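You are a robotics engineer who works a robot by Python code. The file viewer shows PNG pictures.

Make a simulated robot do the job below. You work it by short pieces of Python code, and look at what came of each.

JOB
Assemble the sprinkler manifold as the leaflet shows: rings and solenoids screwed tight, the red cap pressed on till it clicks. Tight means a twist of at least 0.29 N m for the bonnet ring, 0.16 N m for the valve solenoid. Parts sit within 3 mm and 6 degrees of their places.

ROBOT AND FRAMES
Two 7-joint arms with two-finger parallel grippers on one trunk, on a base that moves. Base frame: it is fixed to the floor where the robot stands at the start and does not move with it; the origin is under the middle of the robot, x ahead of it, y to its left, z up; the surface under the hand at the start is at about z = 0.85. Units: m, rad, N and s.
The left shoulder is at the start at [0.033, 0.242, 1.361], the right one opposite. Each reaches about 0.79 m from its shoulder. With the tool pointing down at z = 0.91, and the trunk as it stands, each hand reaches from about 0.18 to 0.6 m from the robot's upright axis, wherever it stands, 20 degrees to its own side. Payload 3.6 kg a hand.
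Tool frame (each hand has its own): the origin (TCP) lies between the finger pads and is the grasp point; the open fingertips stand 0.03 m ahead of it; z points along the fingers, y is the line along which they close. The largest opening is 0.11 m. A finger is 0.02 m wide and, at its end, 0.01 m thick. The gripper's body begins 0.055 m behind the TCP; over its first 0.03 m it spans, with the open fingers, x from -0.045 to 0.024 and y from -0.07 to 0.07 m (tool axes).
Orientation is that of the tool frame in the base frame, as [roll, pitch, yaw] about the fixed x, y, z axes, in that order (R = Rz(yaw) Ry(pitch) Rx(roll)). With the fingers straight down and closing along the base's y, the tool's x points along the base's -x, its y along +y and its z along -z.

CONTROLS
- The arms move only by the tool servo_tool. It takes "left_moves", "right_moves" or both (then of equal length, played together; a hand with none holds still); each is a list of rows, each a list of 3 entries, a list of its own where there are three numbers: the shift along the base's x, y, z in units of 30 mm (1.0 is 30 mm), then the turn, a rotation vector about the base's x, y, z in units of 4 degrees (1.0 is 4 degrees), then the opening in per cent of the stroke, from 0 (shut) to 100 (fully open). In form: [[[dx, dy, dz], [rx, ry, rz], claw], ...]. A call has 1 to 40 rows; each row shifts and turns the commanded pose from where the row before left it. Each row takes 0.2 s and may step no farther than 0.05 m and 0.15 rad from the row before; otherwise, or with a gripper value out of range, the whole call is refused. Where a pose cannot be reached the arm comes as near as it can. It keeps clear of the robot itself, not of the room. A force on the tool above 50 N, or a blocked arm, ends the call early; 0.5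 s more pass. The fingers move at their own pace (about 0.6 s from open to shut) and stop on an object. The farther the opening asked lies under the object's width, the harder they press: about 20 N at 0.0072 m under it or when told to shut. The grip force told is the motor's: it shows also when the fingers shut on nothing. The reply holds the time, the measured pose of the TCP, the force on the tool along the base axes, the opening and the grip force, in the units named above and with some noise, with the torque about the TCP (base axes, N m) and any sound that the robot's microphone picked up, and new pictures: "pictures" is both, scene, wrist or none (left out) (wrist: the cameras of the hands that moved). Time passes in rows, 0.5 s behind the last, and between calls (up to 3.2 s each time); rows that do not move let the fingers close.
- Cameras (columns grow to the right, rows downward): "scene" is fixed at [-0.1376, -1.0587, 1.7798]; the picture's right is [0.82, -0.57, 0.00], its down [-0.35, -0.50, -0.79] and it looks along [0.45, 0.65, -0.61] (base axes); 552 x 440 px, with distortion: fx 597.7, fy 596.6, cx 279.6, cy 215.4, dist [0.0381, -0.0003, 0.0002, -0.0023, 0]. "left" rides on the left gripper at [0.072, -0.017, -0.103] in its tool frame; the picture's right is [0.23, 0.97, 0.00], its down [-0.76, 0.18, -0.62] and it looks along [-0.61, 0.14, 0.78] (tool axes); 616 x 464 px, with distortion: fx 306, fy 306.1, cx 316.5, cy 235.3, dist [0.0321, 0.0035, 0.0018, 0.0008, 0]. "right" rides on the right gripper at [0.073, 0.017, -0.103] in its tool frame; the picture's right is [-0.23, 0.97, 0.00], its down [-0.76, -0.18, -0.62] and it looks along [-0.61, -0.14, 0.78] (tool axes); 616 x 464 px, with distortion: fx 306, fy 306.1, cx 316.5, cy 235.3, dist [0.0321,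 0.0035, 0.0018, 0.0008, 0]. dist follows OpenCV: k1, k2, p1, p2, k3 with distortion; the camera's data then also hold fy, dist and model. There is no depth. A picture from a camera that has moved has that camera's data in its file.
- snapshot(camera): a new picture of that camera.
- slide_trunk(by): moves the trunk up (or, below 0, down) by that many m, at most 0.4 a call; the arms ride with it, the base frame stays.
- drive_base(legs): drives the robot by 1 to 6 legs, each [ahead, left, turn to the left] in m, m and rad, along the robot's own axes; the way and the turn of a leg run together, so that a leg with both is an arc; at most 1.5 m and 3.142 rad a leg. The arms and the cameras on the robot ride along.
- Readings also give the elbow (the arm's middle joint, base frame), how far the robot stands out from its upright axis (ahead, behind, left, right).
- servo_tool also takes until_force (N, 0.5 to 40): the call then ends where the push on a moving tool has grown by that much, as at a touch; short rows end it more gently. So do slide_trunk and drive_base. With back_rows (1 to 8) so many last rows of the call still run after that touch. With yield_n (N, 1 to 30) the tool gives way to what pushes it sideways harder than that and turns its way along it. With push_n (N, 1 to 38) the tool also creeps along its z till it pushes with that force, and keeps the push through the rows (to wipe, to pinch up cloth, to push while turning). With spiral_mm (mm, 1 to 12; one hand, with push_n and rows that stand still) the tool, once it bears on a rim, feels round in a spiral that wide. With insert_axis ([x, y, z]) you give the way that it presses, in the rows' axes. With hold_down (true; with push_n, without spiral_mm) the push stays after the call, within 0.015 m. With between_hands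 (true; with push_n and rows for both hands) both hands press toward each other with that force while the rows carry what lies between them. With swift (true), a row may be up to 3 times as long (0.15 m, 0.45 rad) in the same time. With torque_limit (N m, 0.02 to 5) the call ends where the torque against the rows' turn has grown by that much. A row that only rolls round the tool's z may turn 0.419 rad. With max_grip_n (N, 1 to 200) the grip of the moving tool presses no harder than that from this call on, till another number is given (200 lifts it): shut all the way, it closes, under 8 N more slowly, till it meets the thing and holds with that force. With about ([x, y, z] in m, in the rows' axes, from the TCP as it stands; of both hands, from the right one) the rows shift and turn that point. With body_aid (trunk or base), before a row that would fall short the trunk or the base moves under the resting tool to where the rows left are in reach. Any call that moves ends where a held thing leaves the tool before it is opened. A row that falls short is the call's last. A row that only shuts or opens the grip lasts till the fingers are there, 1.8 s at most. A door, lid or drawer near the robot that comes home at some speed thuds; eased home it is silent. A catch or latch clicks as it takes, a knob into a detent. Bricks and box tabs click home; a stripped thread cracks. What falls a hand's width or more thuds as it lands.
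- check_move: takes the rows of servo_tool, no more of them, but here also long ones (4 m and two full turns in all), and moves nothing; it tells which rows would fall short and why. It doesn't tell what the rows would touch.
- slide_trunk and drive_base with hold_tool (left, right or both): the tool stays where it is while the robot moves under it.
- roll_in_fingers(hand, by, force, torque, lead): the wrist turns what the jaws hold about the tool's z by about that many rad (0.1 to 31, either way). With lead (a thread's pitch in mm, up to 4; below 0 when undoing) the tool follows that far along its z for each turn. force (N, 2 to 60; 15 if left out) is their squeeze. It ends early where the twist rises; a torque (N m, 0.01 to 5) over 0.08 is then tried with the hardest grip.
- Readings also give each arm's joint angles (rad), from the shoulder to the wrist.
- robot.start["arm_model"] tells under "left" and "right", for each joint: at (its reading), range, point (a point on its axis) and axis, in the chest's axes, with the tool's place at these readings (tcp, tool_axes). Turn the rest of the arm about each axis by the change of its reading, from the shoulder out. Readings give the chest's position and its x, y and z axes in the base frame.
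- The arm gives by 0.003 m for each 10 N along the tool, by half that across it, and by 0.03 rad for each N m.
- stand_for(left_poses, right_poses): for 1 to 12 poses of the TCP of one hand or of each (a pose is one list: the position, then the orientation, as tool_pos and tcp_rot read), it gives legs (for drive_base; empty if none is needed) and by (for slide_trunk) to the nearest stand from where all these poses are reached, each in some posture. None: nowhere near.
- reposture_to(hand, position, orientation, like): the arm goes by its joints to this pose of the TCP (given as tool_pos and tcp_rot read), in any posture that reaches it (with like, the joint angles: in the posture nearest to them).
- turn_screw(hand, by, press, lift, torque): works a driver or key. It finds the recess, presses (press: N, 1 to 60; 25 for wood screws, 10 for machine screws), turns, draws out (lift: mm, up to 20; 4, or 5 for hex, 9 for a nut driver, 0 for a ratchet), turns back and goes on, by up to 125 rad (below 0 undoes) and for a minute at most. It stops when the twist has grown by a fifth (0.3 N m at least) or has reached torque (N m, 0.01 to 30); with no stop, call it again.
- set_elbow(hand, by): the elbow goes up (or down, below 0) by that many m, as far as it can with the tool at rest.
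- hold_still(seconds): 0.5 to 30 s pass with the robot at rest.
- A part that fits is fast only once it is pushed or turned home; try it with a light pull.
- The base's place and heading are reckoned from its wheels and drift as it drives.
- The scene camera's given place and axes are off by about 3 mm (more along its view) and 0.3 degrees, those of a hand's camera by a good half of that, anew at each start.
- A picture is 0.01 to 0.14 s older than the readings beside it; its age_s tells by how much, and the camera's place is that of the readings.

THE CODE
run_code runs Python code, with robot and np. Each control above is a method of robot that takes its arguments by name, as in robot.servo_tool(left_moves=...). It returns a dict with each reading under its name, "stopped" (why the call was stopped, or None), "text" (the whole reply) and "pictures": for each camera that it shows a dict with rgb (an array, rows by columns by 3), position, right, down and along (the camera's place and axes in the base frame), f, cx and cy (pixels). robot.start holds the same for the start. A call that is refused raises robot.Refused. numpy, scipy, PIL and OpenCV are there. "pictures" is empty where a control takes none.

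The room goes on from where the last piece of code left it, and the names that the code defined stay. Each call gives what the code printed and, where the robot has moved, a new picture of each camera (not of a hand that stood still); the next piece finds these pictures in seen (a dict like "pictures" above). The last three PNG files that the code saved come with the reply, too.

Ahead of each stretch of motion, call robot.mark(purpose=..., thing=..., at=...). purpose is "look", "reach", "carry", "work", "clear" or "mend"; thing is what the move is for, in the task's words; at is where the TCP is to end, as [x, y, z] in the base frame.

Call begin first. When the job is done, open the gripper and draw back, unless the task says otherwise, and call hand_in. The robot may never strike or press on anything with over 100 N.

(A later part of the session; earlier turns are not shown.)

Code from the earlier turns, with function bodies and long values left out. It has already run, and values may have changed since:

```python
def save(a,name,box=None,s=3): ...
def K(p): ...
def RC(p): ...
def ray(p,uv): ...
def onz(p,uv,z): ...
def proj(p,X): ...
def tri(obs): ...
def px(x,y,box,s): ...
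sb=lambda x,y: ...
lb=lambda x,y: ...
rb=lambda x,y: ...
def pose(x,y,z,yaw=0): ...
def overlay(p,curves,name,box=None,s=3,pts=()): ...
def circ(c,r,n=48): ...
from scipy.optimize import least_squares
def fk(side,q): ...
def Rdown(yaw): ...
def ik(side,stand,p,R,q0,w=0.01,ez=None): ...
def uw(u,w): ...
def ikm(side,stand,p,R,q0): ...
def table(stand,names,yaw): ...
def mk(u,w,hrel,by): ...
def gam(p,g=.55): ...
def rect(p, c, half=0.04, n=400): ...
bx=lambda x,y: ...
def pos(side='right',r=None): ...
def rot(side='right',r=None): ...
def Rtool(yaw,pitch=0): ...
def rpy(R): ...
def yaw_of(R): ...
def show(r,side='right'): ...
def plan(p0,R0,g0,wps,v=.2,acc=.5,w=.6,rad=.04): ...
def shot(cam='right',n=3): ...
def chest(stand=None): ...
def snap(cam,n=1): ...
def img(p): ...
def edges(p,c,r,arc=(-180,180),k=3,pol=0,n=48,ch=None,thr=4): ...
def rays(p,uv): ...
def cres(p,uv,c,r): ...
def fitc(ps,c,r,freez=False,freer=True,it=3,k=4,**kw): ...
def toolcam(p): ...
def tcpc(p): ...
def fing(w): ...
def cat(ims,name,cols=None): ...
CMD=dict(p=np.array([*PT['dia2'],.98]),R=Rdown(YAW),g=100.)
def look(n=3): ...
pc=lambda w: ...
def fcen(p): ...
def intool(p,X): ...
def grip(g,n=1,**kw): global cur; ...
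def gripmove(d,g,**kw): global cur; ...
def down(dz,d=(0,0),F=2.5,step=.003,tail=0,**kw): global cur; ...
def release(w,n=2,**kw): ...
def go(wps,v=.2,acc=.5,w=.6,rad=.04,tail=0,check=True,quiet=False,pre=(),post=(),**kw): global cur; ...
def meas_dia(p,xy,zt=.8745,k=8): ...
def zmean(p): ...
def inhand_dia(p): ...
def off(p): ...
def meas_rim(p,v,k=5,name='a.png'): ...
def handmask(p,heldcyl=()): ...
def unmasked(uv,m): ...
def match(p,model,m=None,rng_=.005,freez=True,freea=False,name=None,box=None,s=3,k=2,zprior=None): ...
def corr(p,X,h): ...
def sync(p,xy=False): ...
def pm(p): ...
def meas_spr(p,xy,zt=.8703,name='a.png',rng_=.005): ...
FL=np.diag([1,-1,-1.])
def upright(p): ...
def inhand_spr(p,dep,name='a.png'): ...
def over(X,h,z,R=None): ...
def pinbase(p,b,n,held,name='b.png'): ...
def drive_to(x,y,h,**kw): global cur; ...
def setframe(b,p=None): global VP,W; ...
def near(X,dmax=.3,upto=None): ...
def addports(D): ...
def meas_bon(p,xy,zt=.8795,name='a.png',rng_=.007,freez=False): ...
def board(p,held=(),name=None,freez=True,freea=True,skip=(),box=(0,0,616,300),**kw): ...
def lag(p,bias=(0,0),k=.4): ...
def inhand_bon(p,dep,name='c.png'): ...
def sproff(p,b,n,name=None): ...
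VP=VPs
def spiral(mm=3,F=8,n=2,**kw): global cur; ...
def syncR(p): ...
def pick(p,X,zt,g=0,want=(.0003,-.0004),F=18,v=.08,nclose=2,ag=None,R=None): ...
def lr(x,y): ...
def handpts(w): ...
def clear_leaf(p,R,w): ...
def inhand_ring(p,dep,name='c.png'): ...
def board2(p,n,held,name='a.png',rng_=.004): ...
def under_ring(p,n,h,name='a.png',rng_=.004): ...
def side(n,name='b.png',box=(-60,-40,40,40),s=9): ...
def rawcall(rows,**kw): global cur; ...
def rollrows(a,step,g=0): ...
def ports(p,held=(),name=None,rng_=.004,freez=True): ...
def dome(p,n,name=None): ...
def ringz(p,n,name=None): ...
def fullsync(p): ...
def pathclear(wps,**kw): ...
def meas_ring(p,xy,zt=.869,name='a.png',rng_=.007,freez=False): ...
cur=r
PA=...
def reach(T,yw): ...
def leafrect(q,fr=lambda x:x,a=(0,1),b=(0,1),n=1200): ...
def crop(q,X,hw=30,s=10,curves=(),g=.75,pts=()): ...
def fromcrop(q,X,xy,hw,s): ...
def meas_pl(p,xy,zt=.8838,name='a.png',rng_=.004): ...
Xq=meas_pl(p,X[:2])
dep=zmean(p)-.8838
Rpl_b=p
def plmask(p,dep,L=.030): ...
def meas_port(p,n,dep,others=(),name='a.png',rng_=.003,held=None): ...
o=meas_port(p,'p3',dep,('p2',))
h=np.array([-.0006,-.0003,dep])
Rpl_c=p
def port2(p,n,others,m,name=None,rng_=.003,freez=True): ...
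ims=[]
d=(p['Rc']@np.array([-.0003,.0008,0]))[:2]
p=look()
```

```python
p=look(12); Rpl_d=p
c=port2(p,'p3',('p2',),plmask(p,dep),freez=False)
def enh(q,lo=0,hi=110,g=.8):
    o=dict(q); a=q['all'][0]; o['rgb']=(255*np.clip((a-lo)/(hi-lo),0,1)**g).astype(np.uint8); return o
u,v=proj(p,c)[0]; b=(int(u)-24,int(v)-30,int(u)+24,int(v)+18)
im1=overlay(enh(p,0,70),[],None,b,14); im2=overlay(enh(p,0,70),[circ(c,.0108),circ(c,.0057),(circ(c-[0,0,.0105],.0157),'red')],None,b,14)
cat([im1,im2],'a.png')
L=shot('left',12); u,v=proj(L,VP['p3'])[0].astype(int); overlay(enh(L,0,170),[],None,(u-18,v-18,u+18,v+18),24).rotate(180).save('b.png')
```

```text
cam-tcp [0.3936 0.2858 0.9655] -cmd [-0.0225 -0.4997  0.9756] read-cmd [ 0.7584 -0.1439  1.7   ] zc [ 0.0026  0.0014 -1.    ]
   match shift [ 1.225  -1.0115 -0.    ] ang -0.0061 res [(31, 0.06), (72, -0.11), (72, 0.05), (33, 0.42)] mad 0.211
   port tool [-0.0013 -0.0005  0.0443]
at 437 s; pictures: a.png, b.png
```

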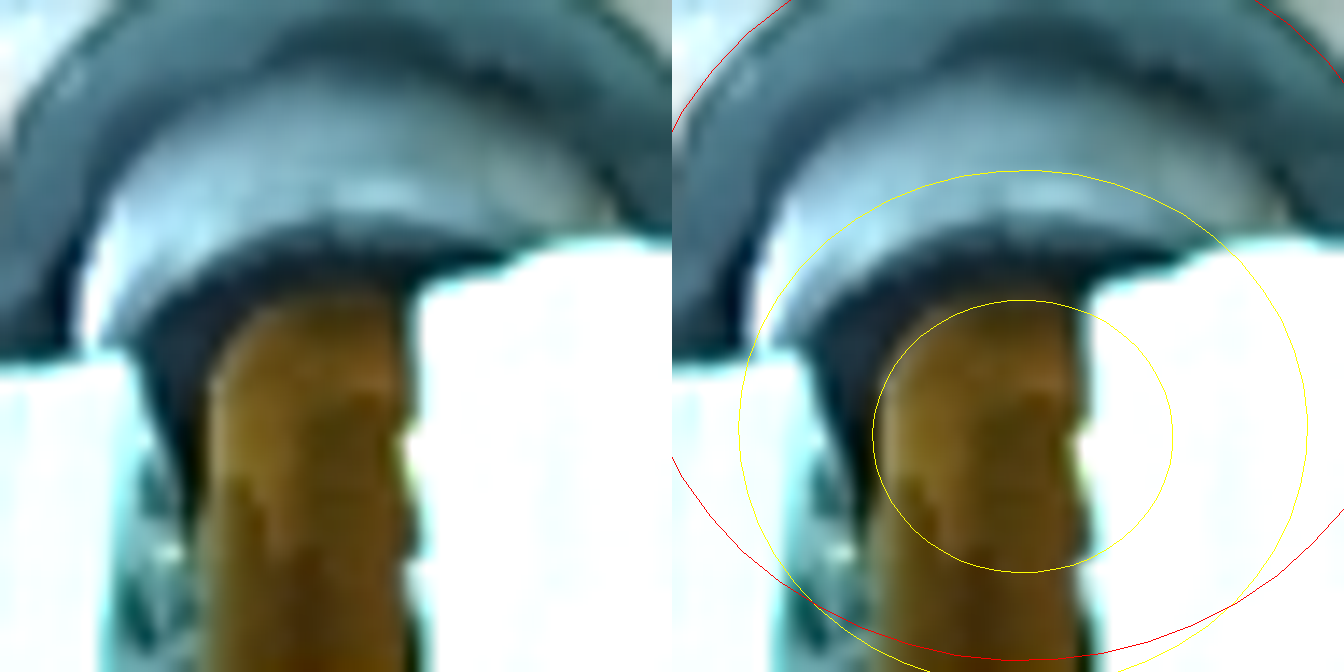

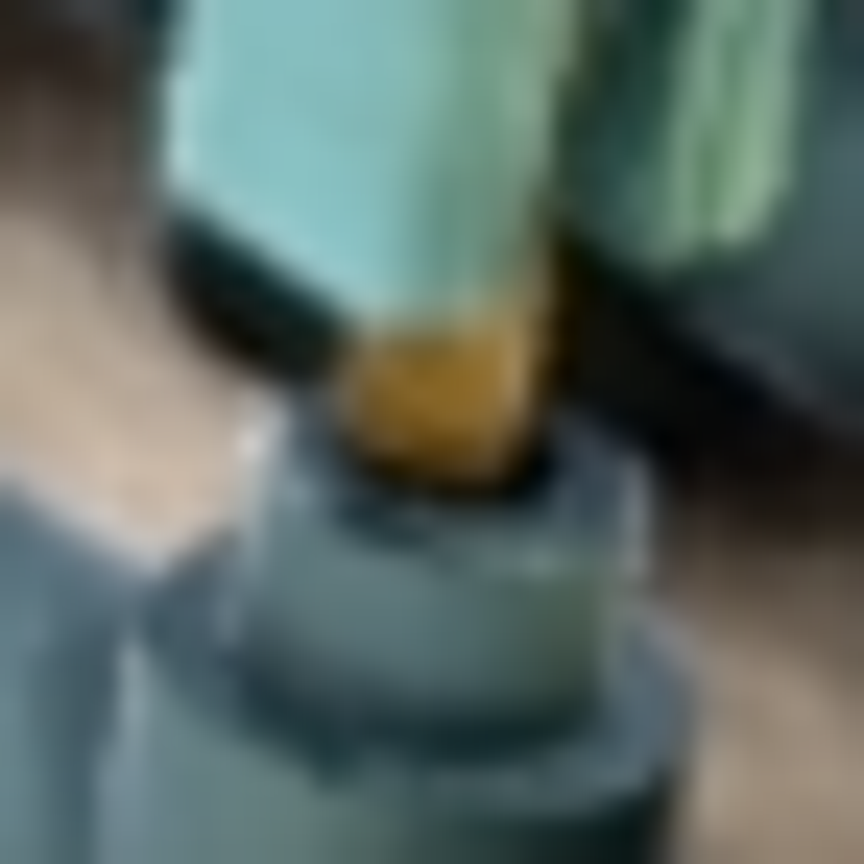

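```python
def down2(dz,d,F=5,step=.002,up=0.):
    global cur
    n=int(np.ceil(dz/step)); g=CMD['g']
    rows=[[[d[0]/.03,d[1]/.03,up/.03],[0,0,0],g]]+[[[0,0,-(dz+up)/n/.03],[0,0,0],g]]*n
    p0=pos().copy(); r=robot.servo_tool(right_moves=rows,until_force=F); cur=r
    CMD['p']=CMD['p']+[d[0],d[1],(pos()[2]-p0[2]) if r['stopped'] else -dz]
    show(r); print('   went',(pos()-p0)*1000); return r
d=(p['Rc']@np.array([-.0012,.0001,0]))[:2]
r=down2(.013,d,F=7,step=.0019,up=.0003)
p=look(); print('tcp over port',(zmean(p)-VP['p3'][2])*1000)
crop(p,VP['p3']+[0,0,.005],45,10,[],g=.55)[0].save('a.png'); side('p3',box=(-40,-25,40,55),s=10)
port2(p,'p3',('p2',),plmask(p,dep))
```

```text
t439.8 stop=stopped in row 8 (right hand): the force on the tool changed by as much as was asked; the commanded pose now lies on the row's line, as far along as the tool got pos=[0.3919 0.2872 0.9544] yaw=2.898 z=[-0.     0.003 -1.   ] F=[-1.6, -0.7, 0.8] M=[-0.01, 0.0, 0.0] w=0.0086 gf=20.1
   q [1.428, -0.18, -1.703, 1.382, 1.894, -1.731, -0.623] el [0.411, -0.0029, 1.1868] chest [0.0803, 0.1092, 1.2611]
    right joints allow a turn about the tool's z of : [4.014, -2.443]
    stopped in row 8 (right hand) : the force on the tool changed by as much as was asked; the commanded pose now lies on the row's line, as far along as the tool got
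   went [ -2.5   1.  -11.8]
   cam-tcp [0.3917 0.286  0.9538] -cmd [-0.7244 -0.5446  1.1461] read-cmd [-0.5529  0.6639  1.7   ] zc [-0.0003  0.0008 -1.    ]
tcp over port 32.62305004647415
   match shift [ 0.7368 -0.7638  0.2972] ang -0.0027 res [(26, 0.15), (72, -0.15), (71, 0.04), (35, 0.29)] mad 0.173
   port tool [ 0.0002 -0.001   0.0323]
at 440 s; pictures: scene, right, a.png, b.png
```

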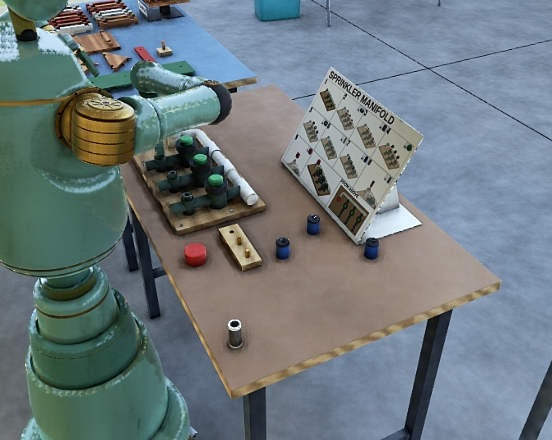

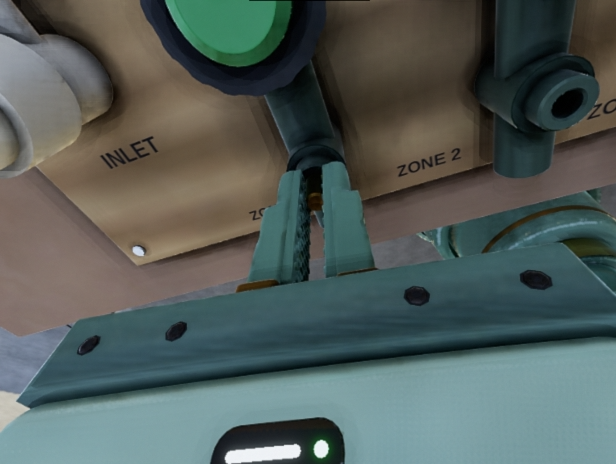

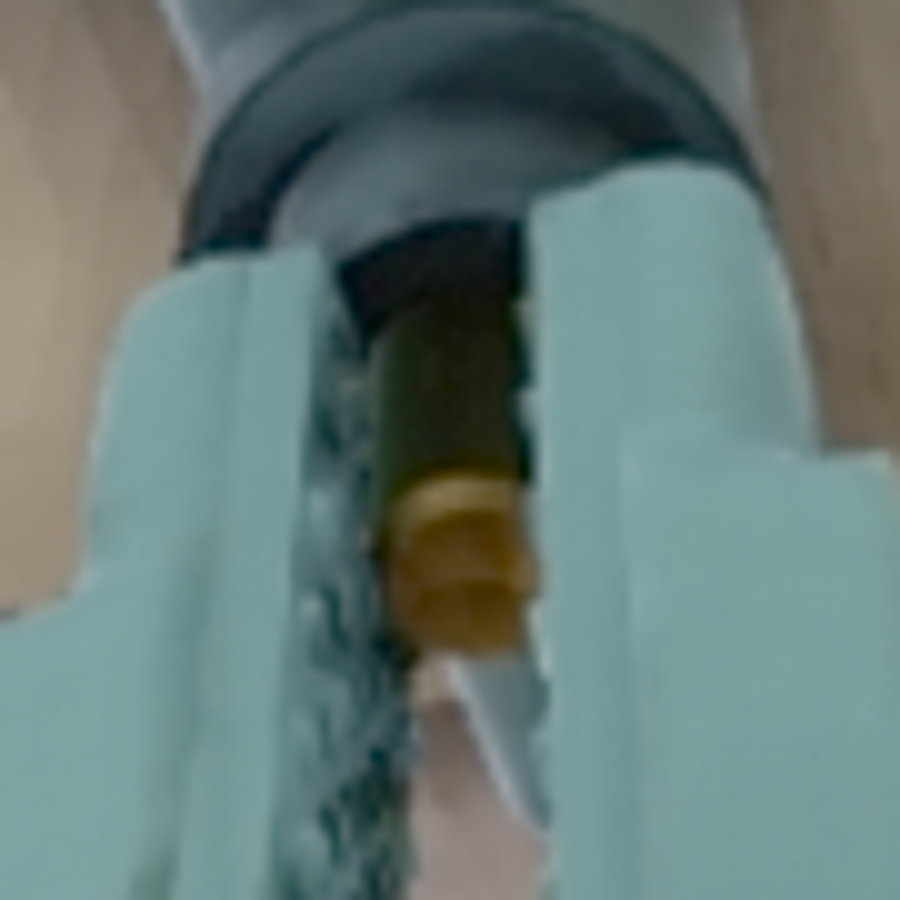

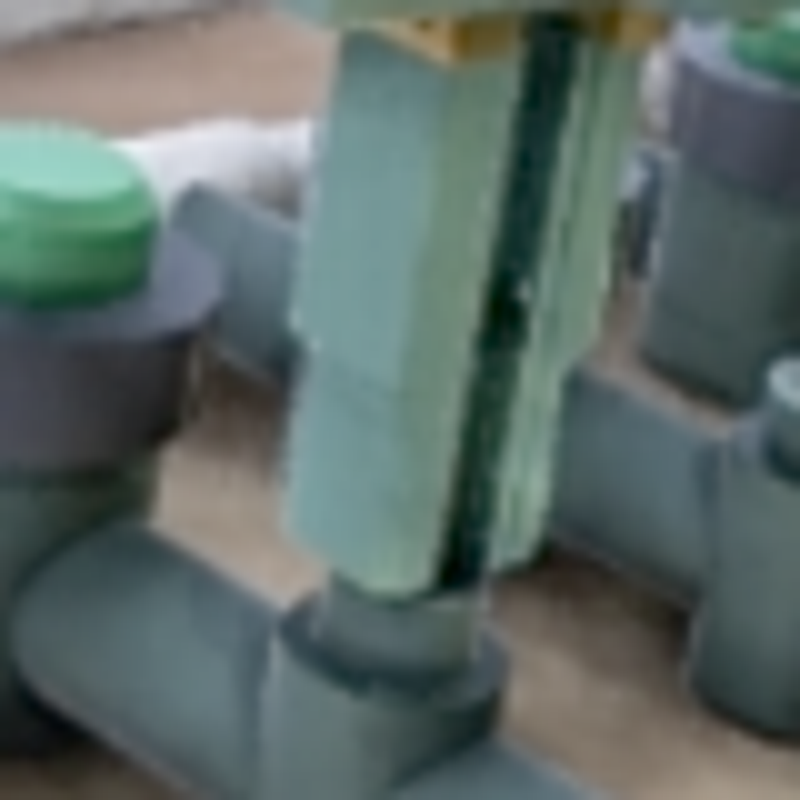

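```python
sync(p); P0=CMD['p'].copy(); X=W(PA['pl2'])+(Xq+[0,0,0]-W(PA['pl1']))*[.5,.5,0]
robot.mark(purpose='clear',thing='let go of the plunger',at=[float(P0[0]),float(P0[1]),0.99])
r=grip(pc(.026),2)
robot.mark(purpose='reach',thing='second plunger',at=[float(X[0]),float(X[1]),0.90])
r=go([(P0+[0,0,.046],Rdown(2.88),None),([.378,.10,1.002],Rdown(2.5),None),([X[0]-.004,X[1]+.02,.985],Rdown(2.15),None),([X[0],X[1],.926],Rdown(2.1),None)],v=.24,rad=.03,tail=2)
p=look(); Xq=meas_pl(p,X[:2]); L=shot('left',6)
u,v=proj(L,VP['p3'])[0].astype(int); c=VP['p3']
overlay(enh(L,0,200),[circ(c,.0108),(circ(c+[0,0,.017],.005),'red')],None,(u-25,v-20,u+25,v+30),16).rotate(180).save('b.png')
```

```text
t440.6 stop=None pos=[0.3922 0.2859 0.9526] yaw=2.898 z=[-0.001  0.001 -1.   ] F=[0.2, -0.6, -0.3] M=[-0.02, -0.01, 0.03] w=0.0257 gf=0.2
   q [1.428, -0.176, -1.703, 1.386, 1.892, -1.731, -0.623] el [0.4133, -0.0025, 1.1868] chest [0.0805, 0.1094, 1.2611]
    right joints allow a turn about the tool's z of : [4.014, -2.443]
    right_mean force : [-0.21, -0.22, 0.68]
t443.7 stop=None pos=[ 0.4032 -0.1124  0.9236] yaw=2.098 z=[ 0.002 -0.001 -1.   ] F=[-0.3, -0.3, -0.3] M=[-0.03, -0.01, -0.01] w=0.0257 gf=0.0
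   q [1.419, 1.138, -1.859, 2.286, 1.581, -1.506, -0.274] el [0.3234, -0.3726, 1.2141] chest [0.0794, 0.1099, 1.2606]
    right joints allow a turn about the tool's z of : [3.142, -2.618]
    right_mean force : [-0.1, -0.24, -0.55]
   cam-tcp [ 0.403  -0.1107  0.9256] -cmd [ 1.1652  1.0787 -0.3652] read-cmd [ 1.3999 -0.6245 -2.4   ] zc [ 0.0001 -0.0023 -1.    ]
   match shift [1.5707 1.0614 0.    ] ang 0.0 res [(71, 0.1), (72, -0.23)] mad 0.214
   plunger [ 0.4034 -0.1107  0.8848] tool [ 0.0001 -0.0004  0.0408]
at 444 s; pictures: scene, right, a.png, b.png
```

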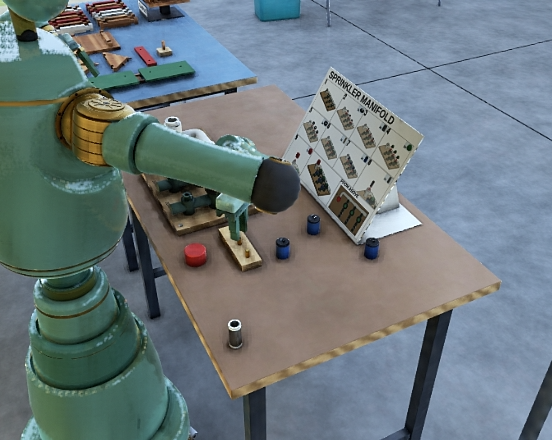

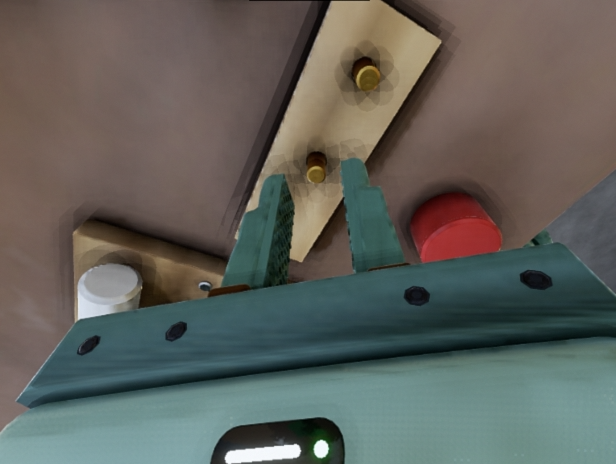

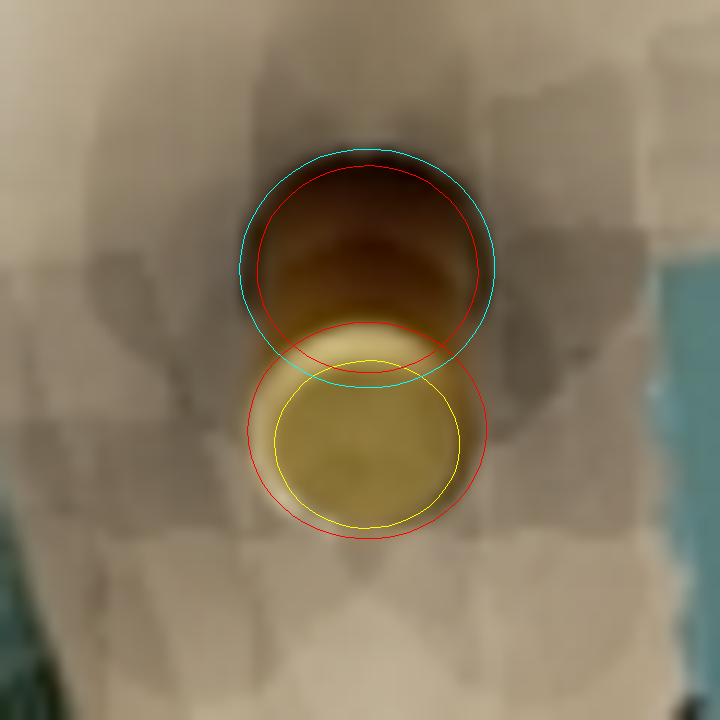

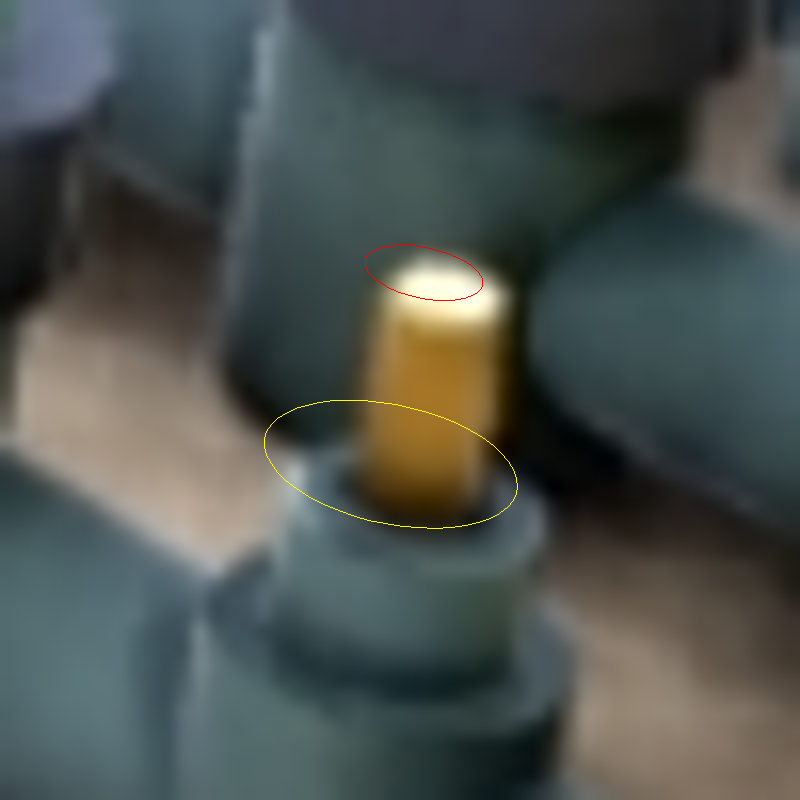

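```python
r=pick(p,Xq,.9005,F=20,want=(.0005,-.0003))
p=look(); dep=zmean(p)-.8838; print(dep); Rpl2_a=p
P0=CMD['p'].copy(); R=Rdown(2.75)
pp2=VP['p2']+[.0004,-.0005,0]; T=over(pp2,(.0,-.0003),.977,R)
assert .006<cur['right_grip_width']<.011
robot.mark(purpose='carry',thing='plunger into the middle solenoid port',at=[float(T[0]),float(T[1]),0.955])
pre=[[[0,0,z/.03],[0,0,0],0] for z in(.004,.009,.014)]; CMD['p']=P0+[0,0,.027]
r=go([(P0+[-.003,.003,.092],Rdown(2.15),None),([.378,.06,1.003],Rdown(2.5),None),(T+[0,-.005,.022],R,None),(T,None,None)],v=.22,rad=.04,tail=2,pre=pre)
p=look(8); Rpl2_b=p
o=meas_port(p,'p2',dep,('p1',)); c2=port2(p,'p2',('p1',),plmask(p,dep))
def show_pl(p,c,name='b.png',L=.030):
    f=upright(p); c=FL@np.array(c); crop(f,c-[0,0,.013],30,15,[circ(c,.004),(circ(c-[0,0,.0012],.0052),'red'),(circ(c-[0,0,L-.0012],.0052),'red')],g=.5)[0].save(name)
show_pl(p,[0,-.0003,dep])
```

```text
shift [  0.5593  -0.1145 -24.1174]
t445.6 stop=None pos=[ 0.4031 -0.1125  0.902 ] yaw=2.099 z=[ 0.002 -0.004 -1.   ] F=[-0.8, 0.0, -0.2] M=[0.0, 0.0, -0.03] w=0.0088 gf=19.8
   q [1.36, 1.115, -1.869, 2.239, 1.506, -1.456, -0.293] el [0.3294, -0.3674, 1.2022] chest [0.0794, 0.1099, 1.2606]
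    right joints allow a turn about the tool's z of : [3.316, -2.618]
    right_mean force : [-0.02, 0.11, -0.09]
   cam-tcp [ 0.4028 -0.1127  0.9019] -cmd [ 0.4075 -0.8191 -0.0202] read-cmd [ 0.7406 -0.6099  0.1174] zc [ 0.0034 -0.0023 -1.    ]
0.0181311728132606
t448.9 stop=None pos=[0.3764 0.1776 0.9779] yaw=2.752 z=[ 0.003  0.002 -1.   ] F=[-1.1, -0.7, -0.1] M=[-0.01, -0.01, 0.01] w=0.0088 gf=19.8
   q [1.536, 0.157, -1.754, 1.894, 1.906, -1.705, -0.318] el [0.4464, -0.1008, 1.2157] chest [0.0784, 0.1104, 1.262]
    right joints allow a turn about the tool's z of : [4.189, -2.793]
    right_mean force : [0.23, -0.29, -0.54]
   cam-tcp [0.3774 0.1772 0.9782] -cmd [ 0.0526 -0.6032  1.2422] read-cmd [-0.9343 -0.1821  0.9   ] zc [ 0.002   0.0014 -1.    ]
   match shift [ 1.5479 -0.2704  0.    ] ang 0.0 res [(37, -0.07), (35, 0.54)] mad 0.195
   port tool [ 0.0006 -0.0014  0.0566]
   match shift [ 1.6294 -0.277   0.2626] ang -0.0056 res [(37, -0.05), (36, 0.54), (72, -0.05), (72, 0.29)] mad 0.185
   port tool (with neighbours) [ 0.0007 -0.0014  0.0563]
   match shift [ 1.3056 -0.5503 -0.8239] ang -0.0074 res [(36, 0.06), (72, -0.05), (69, 0.09), (35, 0.39)] mad 0.147
   port tool [ 0.0005 -0.001   0.0574]
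at 449 s; pictures: scene, right, a.png, b.png
```

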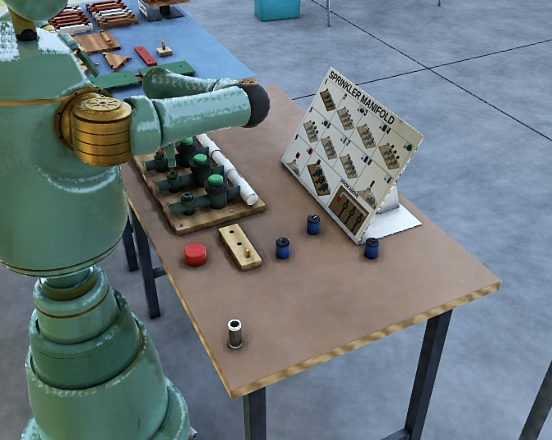

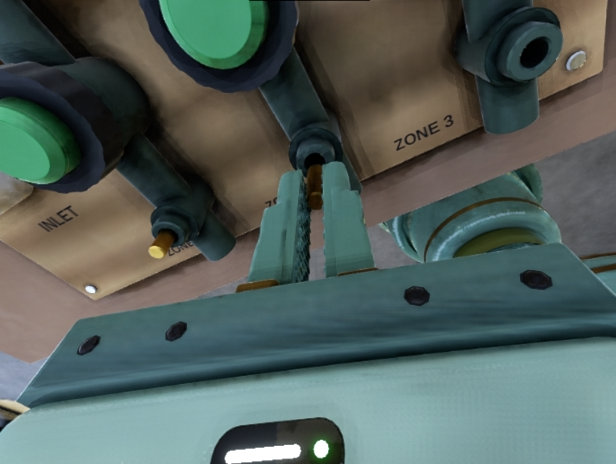

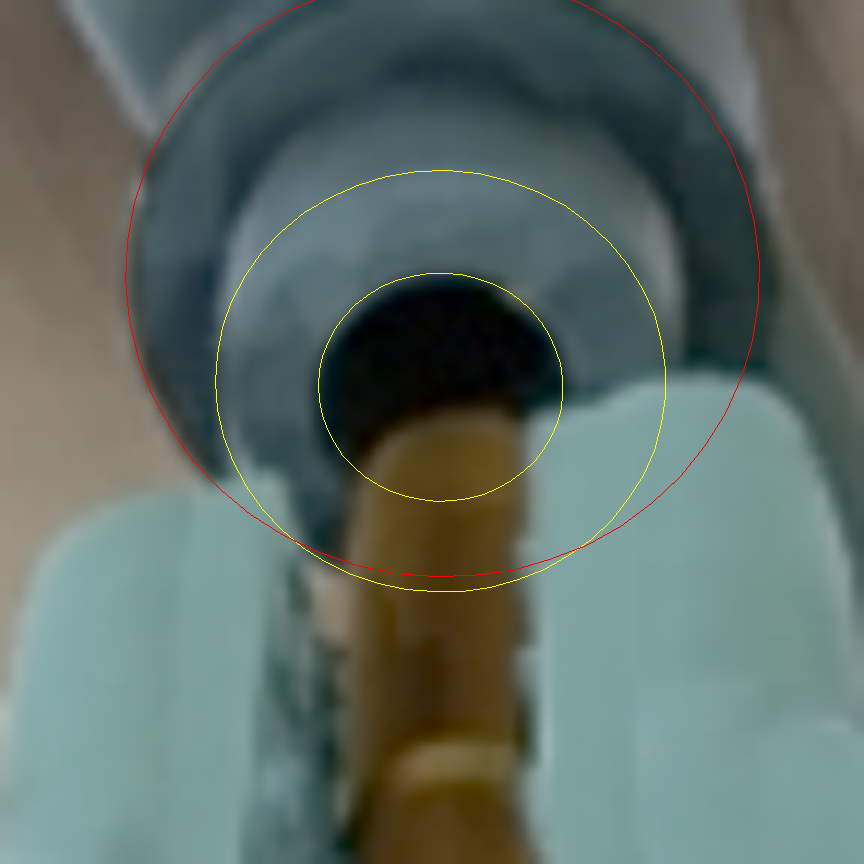

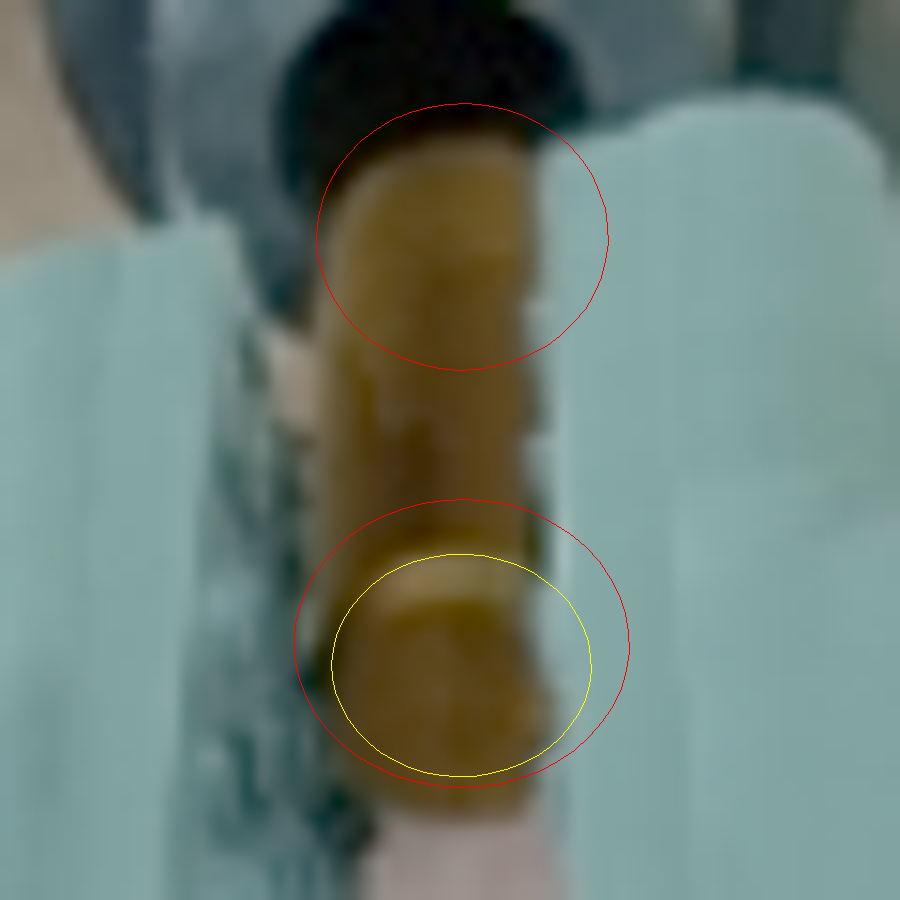

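```python
def tipfit(p,z,r=.0052):
    f=upright(p); a=f['all'][0]; g=dict(f); k=np.clip((a[...,0]-a[...,2])*3+60,0,255); g['all']=[np.dstack([k,k,k])]; g['rgb']=g['all'][0].astype(np.uint8)
    c=np.array([0,.0003,-(z-.0012)])
    for it in range(3):
        e=edges(g,c,r,arc=(165,265),k=3,pol=-1,n=24,thr=3); e2=edges(g,c,r,arc=(95,195),k=3,pol=-1,n=24,thr=3)
        e=np.r_[e,e2]; e=e[e[:,0]<proj(g,c)[0][0]+3]
        s=least_squares(lambda x:cres(g,e,[x[0],x[1],c[2]],r)*1000,c[:2],loss='cauchy',f_scale=.2,x_scale=1e-3); c[:2]=s.x
    return FL@c,len(e)
print(tipfit(Rpl_b,.0456),tipfit(Rpl_d,.0456))
for z in (.0456,.0468,.048): print(z,tipfit(Rpl2_b,z))
L=shot('left',12); c=VP['p2']; u,v=proj(L,c)[0].astype(int)
overlay(enh(L,0,190),[circ(c,.0108),(circ(c+[0,0,.009],.004),'red'),(circ(c+[0,0,.0102],.0052),'red')],None,(u-16,v-12,u+16,v+22),26).rotate(180).save('b.png')
print(L['position'],np.linalg.norm(L['position']-c))
```

```text
(array([-0.0003, -0.0005,  0.0444]), 31) (array([-0.0004, -0.0005,  0.0444]), 31)
0.0456 (array([-0.0002, -0.0003,  0.0444]), 31)
0.0468 (array([-0.0008, -0.0005,  0.0456]), 31)
0.048 (array([-0.0013, -0.0006,  0.0468]), 31)
[0.2091 0.6351 1.1125] 0.5226060617083044
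at 449 s; pictures: b.png
```

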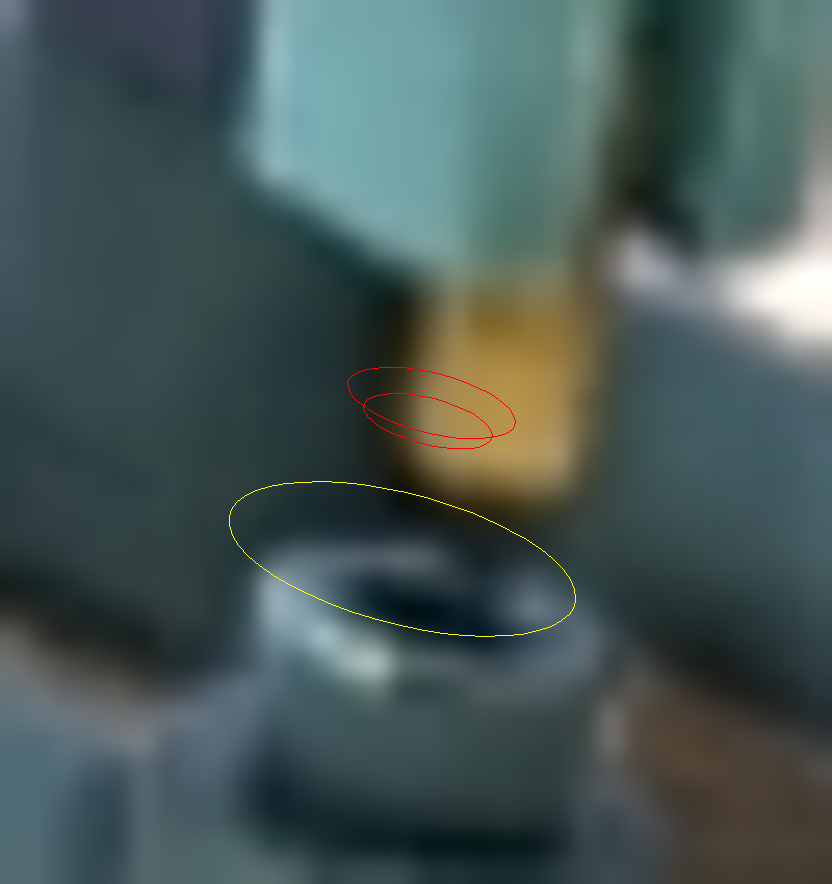

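```python
d=(p['Rc']@np.array([.0016,-.0007,0]))[:2]+lag(p,k=.5); print(d)
r=down(.0255,d,F=7,step=.0024)
p=look(); print('tcp over port',(zmean(p)-VP['p2'][2])*1000,'dep',dep)
crop(p,VP['p2']+[0,0,.005],45,10,[],g=.55)[0].save('a.png'); side('p2',box=(-40,-25,40,55),s=10)
port2(p,'p2',('p1',),plmask(p,dep))
```

```text
[ 0.0015 -0.0002]
t451.8 stop=stopped in row 11 (right hand): the force on the tool changed by as much as was asked; the commanded pose now lies on the row's line, as far along as the tool got pos=[0.379  0.1781 0.9571] yaw=2.750 z=[ 0.002 -0.    -1.   ] F=[-1.2, -0.2, 1.9] M=[0.01, 0.01, 0.0] w=0.0088 gf=20.1
   q [1.487, 0.152, -1.775, 1.861, 1.847, -1.682, -0.342] el [0.442, -0.1003, 1.2031] chest [0.0782, 0.1102, 1.262]
    right joints allow a turn about the tool's z of : [3.491, -2.793]
    stopped in row 11 (right hand) : the force on the tool changed by as much as was asked; the commanded pose now lies on the row's line, as far along as the tool got
   went [  2.6   0.5 -20.8]
   cam-tcp [0.3783 0.177  0.9564] -cmd [-0.5642 -0.6153  0.1648] read-cmd [0.1401 0.4766 0.9   ] zc [ 0.0018 -0.0006 -1.    ]
tcp over port 35.23237660366407 dep 0.0181311728132606
   match shift [ 0.9912 -1.6649 -0.2251] ang -0.0084 res [(28, 0.01), (72, -0.12), (71, 0.08), (34, 0.42)] mad 0.172
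   port tool [-0.0003  0.0002  0.0355]
at 452 s; pictures: scene, right, a.png, b.png
```

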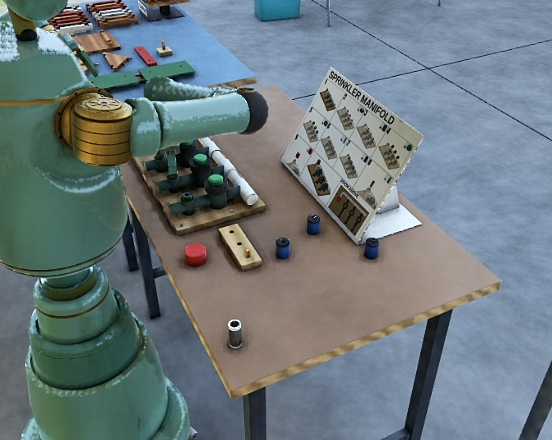

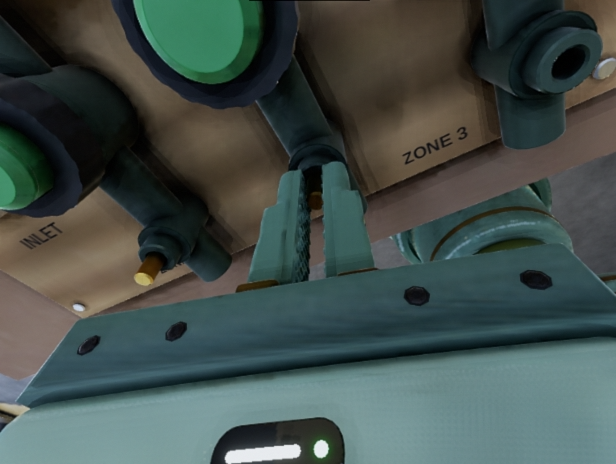

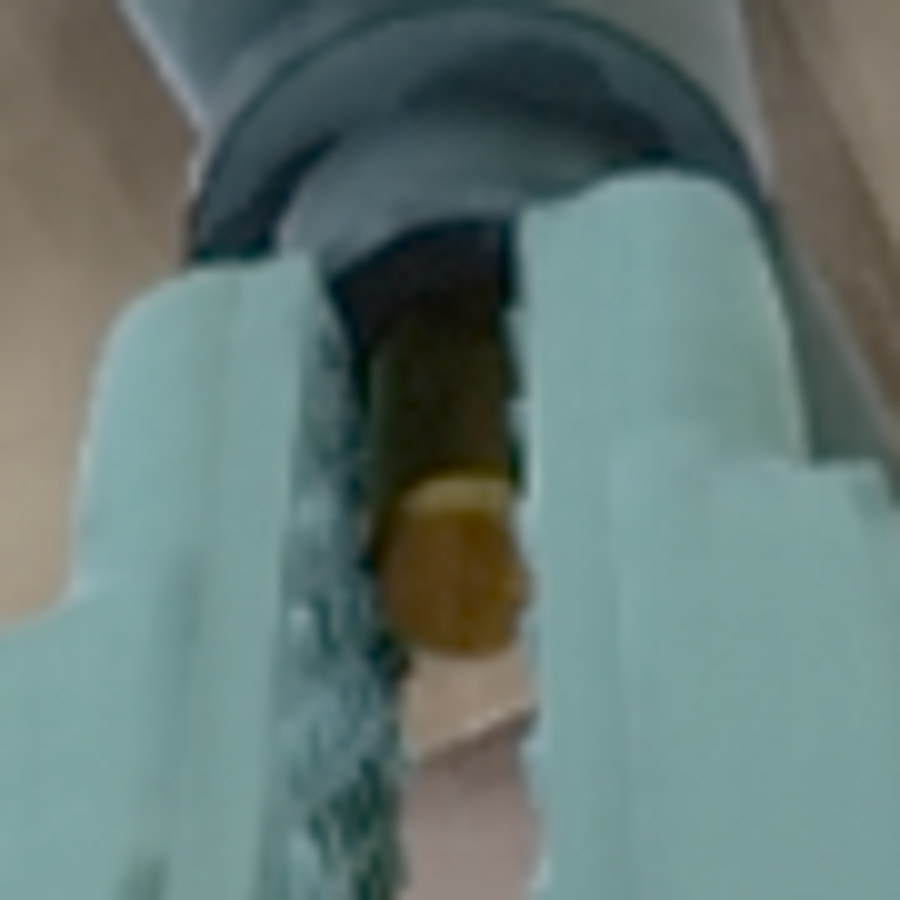

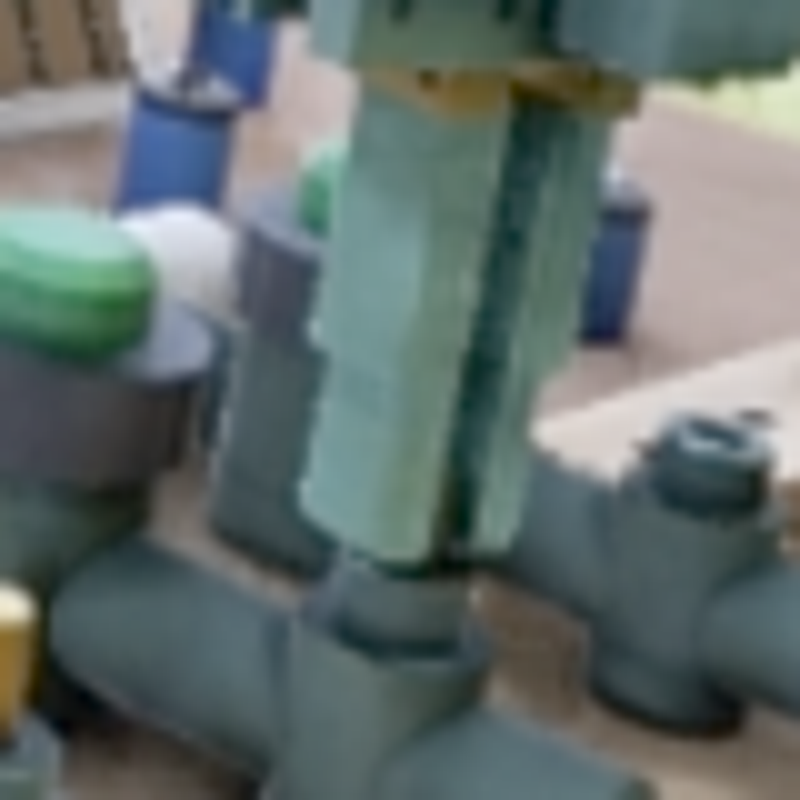

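```python
sync(p); P0=CMD['p'].copy(); X=W(PA['pl3'])+[.0012,.0006,0]
robot.mark(purpose='clear',thing='let go of the plunger',at=[float(P0[0]),float(P0[1]),0.99])
r=grip(pc(.026),2)
robot.mark(purpose='reach',thing='third plunger',at=[float(X[0]),float(X[1]),0.90])
r=go([(P0+[0,0,.044],Rdown(2.73),None),([.385,.02,1.0],Rdown(2.35),None),([X[0]+.002,X[1]+.025,.975],Rdown(1.98),None),([X[0],X[1],.926],Rdown(1.95),None)],v=.24,rad=.03,tail=2)
p=look(); Xq=meas_pl(p,X[:2]); side('p2',box=(-45,-35,65,40),s=9)
```

```text
t452.5 stop=None pos=[0.3794 0.1784 0.9567] yaw=2.750 z=[ 0.002 -0.    -1.   ] F=[-0.4, 0.0, -0.3] M=[0.02, -0.01, 0.02] w=0.0257 gf=0.0
   q [1.487, 0.152, -1.775, 1.859, 1.847, -1.682, -0.342] el [0.4399, -0.0989, 1.2038] chest [0.0785, 0.1104, 1.262]
    right joints allow a turn about the tool's z of : [3.491, -2.793]
    right_mean force : [-0.22, -0.19, 0.2]
t455.3 stop=None pos=[ 0.3962 -0.1601  0.9228] yaw=1.951 z=[ 0.001  0.002 -1.   ] F=[0.5, 0.2, 0.2] M=[0.01, 0.0, -0.02] w=0.0257 gf=0.1
   q [1.443, 1.307, -1.915, 2.295, 1.55, -1.426, -0.316] el [0.2832, -0.3999, 1.2301] chest [0.0785, 0.1102, 1.262]
    right joints allow a turn about the tool's z of : [3.316, -2.618]
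    right_mean force : [-0.15, -0.15, -0.17]
   cam-tcp [ 0.3959 -0.1596  0.9233] -cmd [ 1.0406  1.6224 -2.6794] read-cmd [ 1.3256  1.0796 -3.2   ] zc [-0.0007  0.0029 -1.    ]
   match shift [-0.1193  1.3206  0.    ] ang 0.0 res [(72, 0.12), (65, -0.38)] mad 0.379
   plunger [ 0.3948 -0.1599  0.8841] tool [-0.      0.0012  0.0393]
at 455 s; pictures: scene, right, a.png, b.png
```

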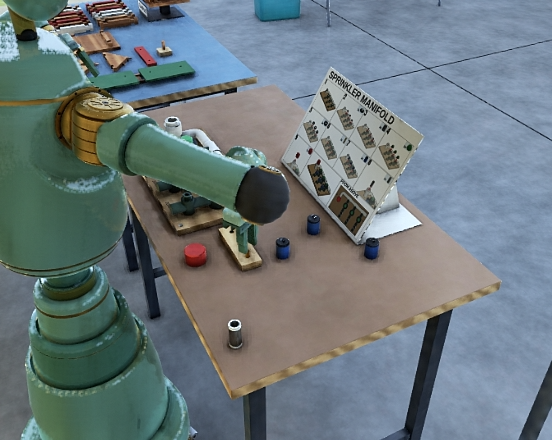

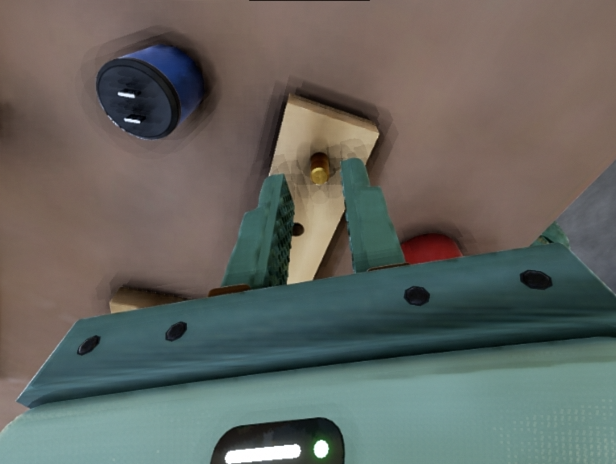

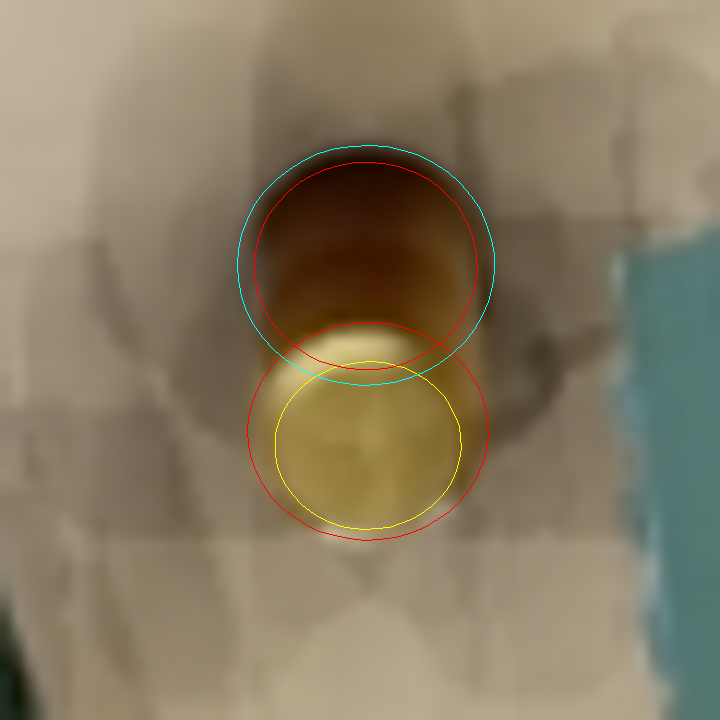

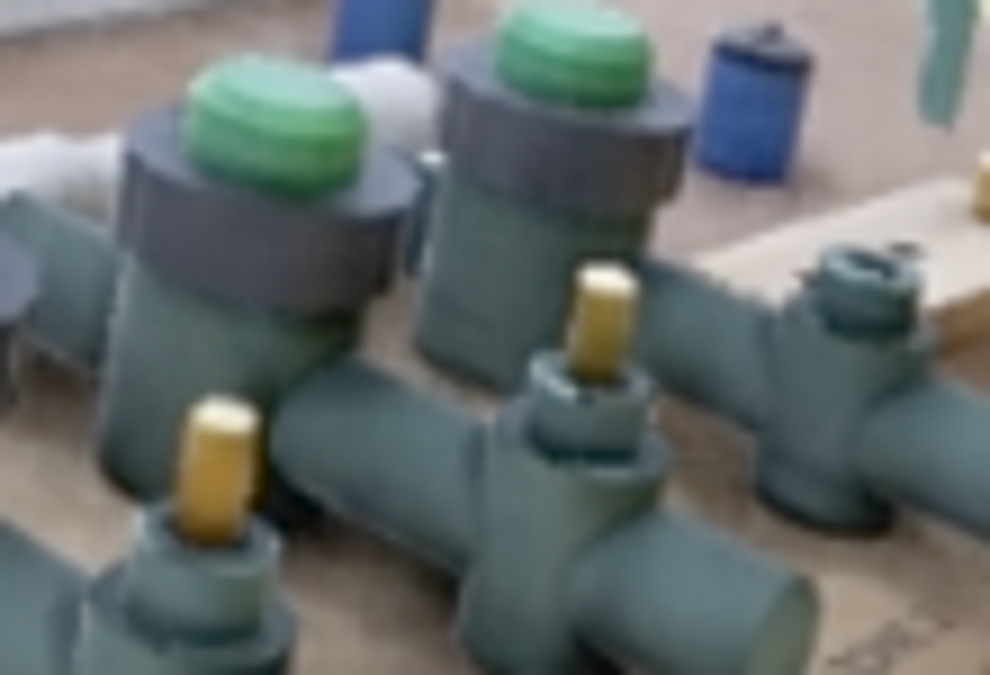

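```python
r=pick(p,Xq,.8998,F=20,want=(.0005,-.0003))
p=look(); dep=zmean(p)-.8838; print(dep); Rpl3_a=p
P0=CMD['p'].copy(); R=Rdown(2.6)
pp1=VP['p1']+[.0005,-.0007,0]; T=over(pp1,(-.0005,-.0003),.9765,R)
assert .006<cur['right_grip_width']<.011
robot.mark(purpose='carry',thing='plunger into the near solenoid port',at=[float(T[0]),float(T[1]),0.955])
pre=[[[0,0,z/.03],[0,0,0],0] for z in(.004,.009,.014)]; CMD['p']=P0+[0,0,.027]
r=go([(P0+[0,.012,.075],Rdown(2.0),None),(T+[.004,-.02,.022],Rdown(2.55),None),(T,R,None)],v=.2,rad=.035,tail=2,pre=pre)
p=look(8); Rpl3_b=p
o=meas_port(p,'p1',dep); c2=port2(p,'p1',(),plmask(p,dep),freez=False)
print(tipfit(p,dep+.03))
L=shot('left',12); c=VP['p1']; u,v=proj(L,c)[0].astype(int)
overlay(enh(L,0,190),[circ(c,.0108),(circ(c+[0,0,.009],.004),'red'),(circ(c+[0,0,.0102],.0052),'red')],None,(u-16,v-12,u+16,v+22),26).rotate(180).save('b.png')
```

```text
shift [ -1.1185   0.4089 -23.2603]
t457.2 stop=None pos=[ 0.3941 -0.1617  0.9004] yaw=1.945 z=[-0.001  0.002 -1.   ] F=[0.2, -0.1, 0.2] M=[0.02, 0.04, 0.02] w=0.0087 gf=20.3
   q [1.384, 1.278, -1.929, 2.251, 1.471, -1.363, -0.314] el [0.2861, -0.4003, 1.2185] chest [0.0784, 0.1101, 1.262]
    right joints allow a turn about the tool's z of : [3.316, -2.618]
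    right_mean force : [-0.12, -0.03, 0.25]
   cam-tcp [ 0.3954 -0.1606  0.9014] -cmd [ 1.679   0.1491 -1.3214] read-cmd [ 0.3441 -0.9294 -2.3397] zc [ 0.0015  0.0032 -1.    ]
0.017109170273803875
t460.1 stop=None pos=[0.3635 0.0673 0.9759] yaw=2.598 z=[ 0.002 -0.003 -1.   ] F=[0.9, -0.3, 0.6] M=[-0.01, 0.01, 0.0] w=0.0087 gf=19.9
   q [1.559, 0.497, -1.826, 2.246, 1.812, -1.672, -0.154] el [0.4388, -0.2044, 1.2256] chest [0.0791, 0.1088, 1.2613]
    right joints allow a turn about the tool's z of : [3.142, -2.967]
    right_mean force : [0.0, 0.38, -0.45]
   cam-tcp [0.3635 0.0663 0.9756] -cmd [-0.0276 -1.9373 -0.8819] read-cmd [ 0.0213 -0.9287 -0.6   ] zc [ 0.0027 -0.0007 -1.    ]
   match shift [ 1.0317 -1.8323  0.    ] ang 0.0 res [(27, -0.08), (30, 0.24)] mad 0.169
   port tool [-0.0006 -0.0012  0.0543]
   match shift [ 1.0061 -2.1844  0.    ] ang 0.0 res [(35, -0.0)] mad 0.112
   port tool [-0.0004 -0.0009  0.0543]
(array([-0.0007, -0.0006,  0.0459]), 31)
at 460 s; pictures: scene, right, a.png, b.png
```

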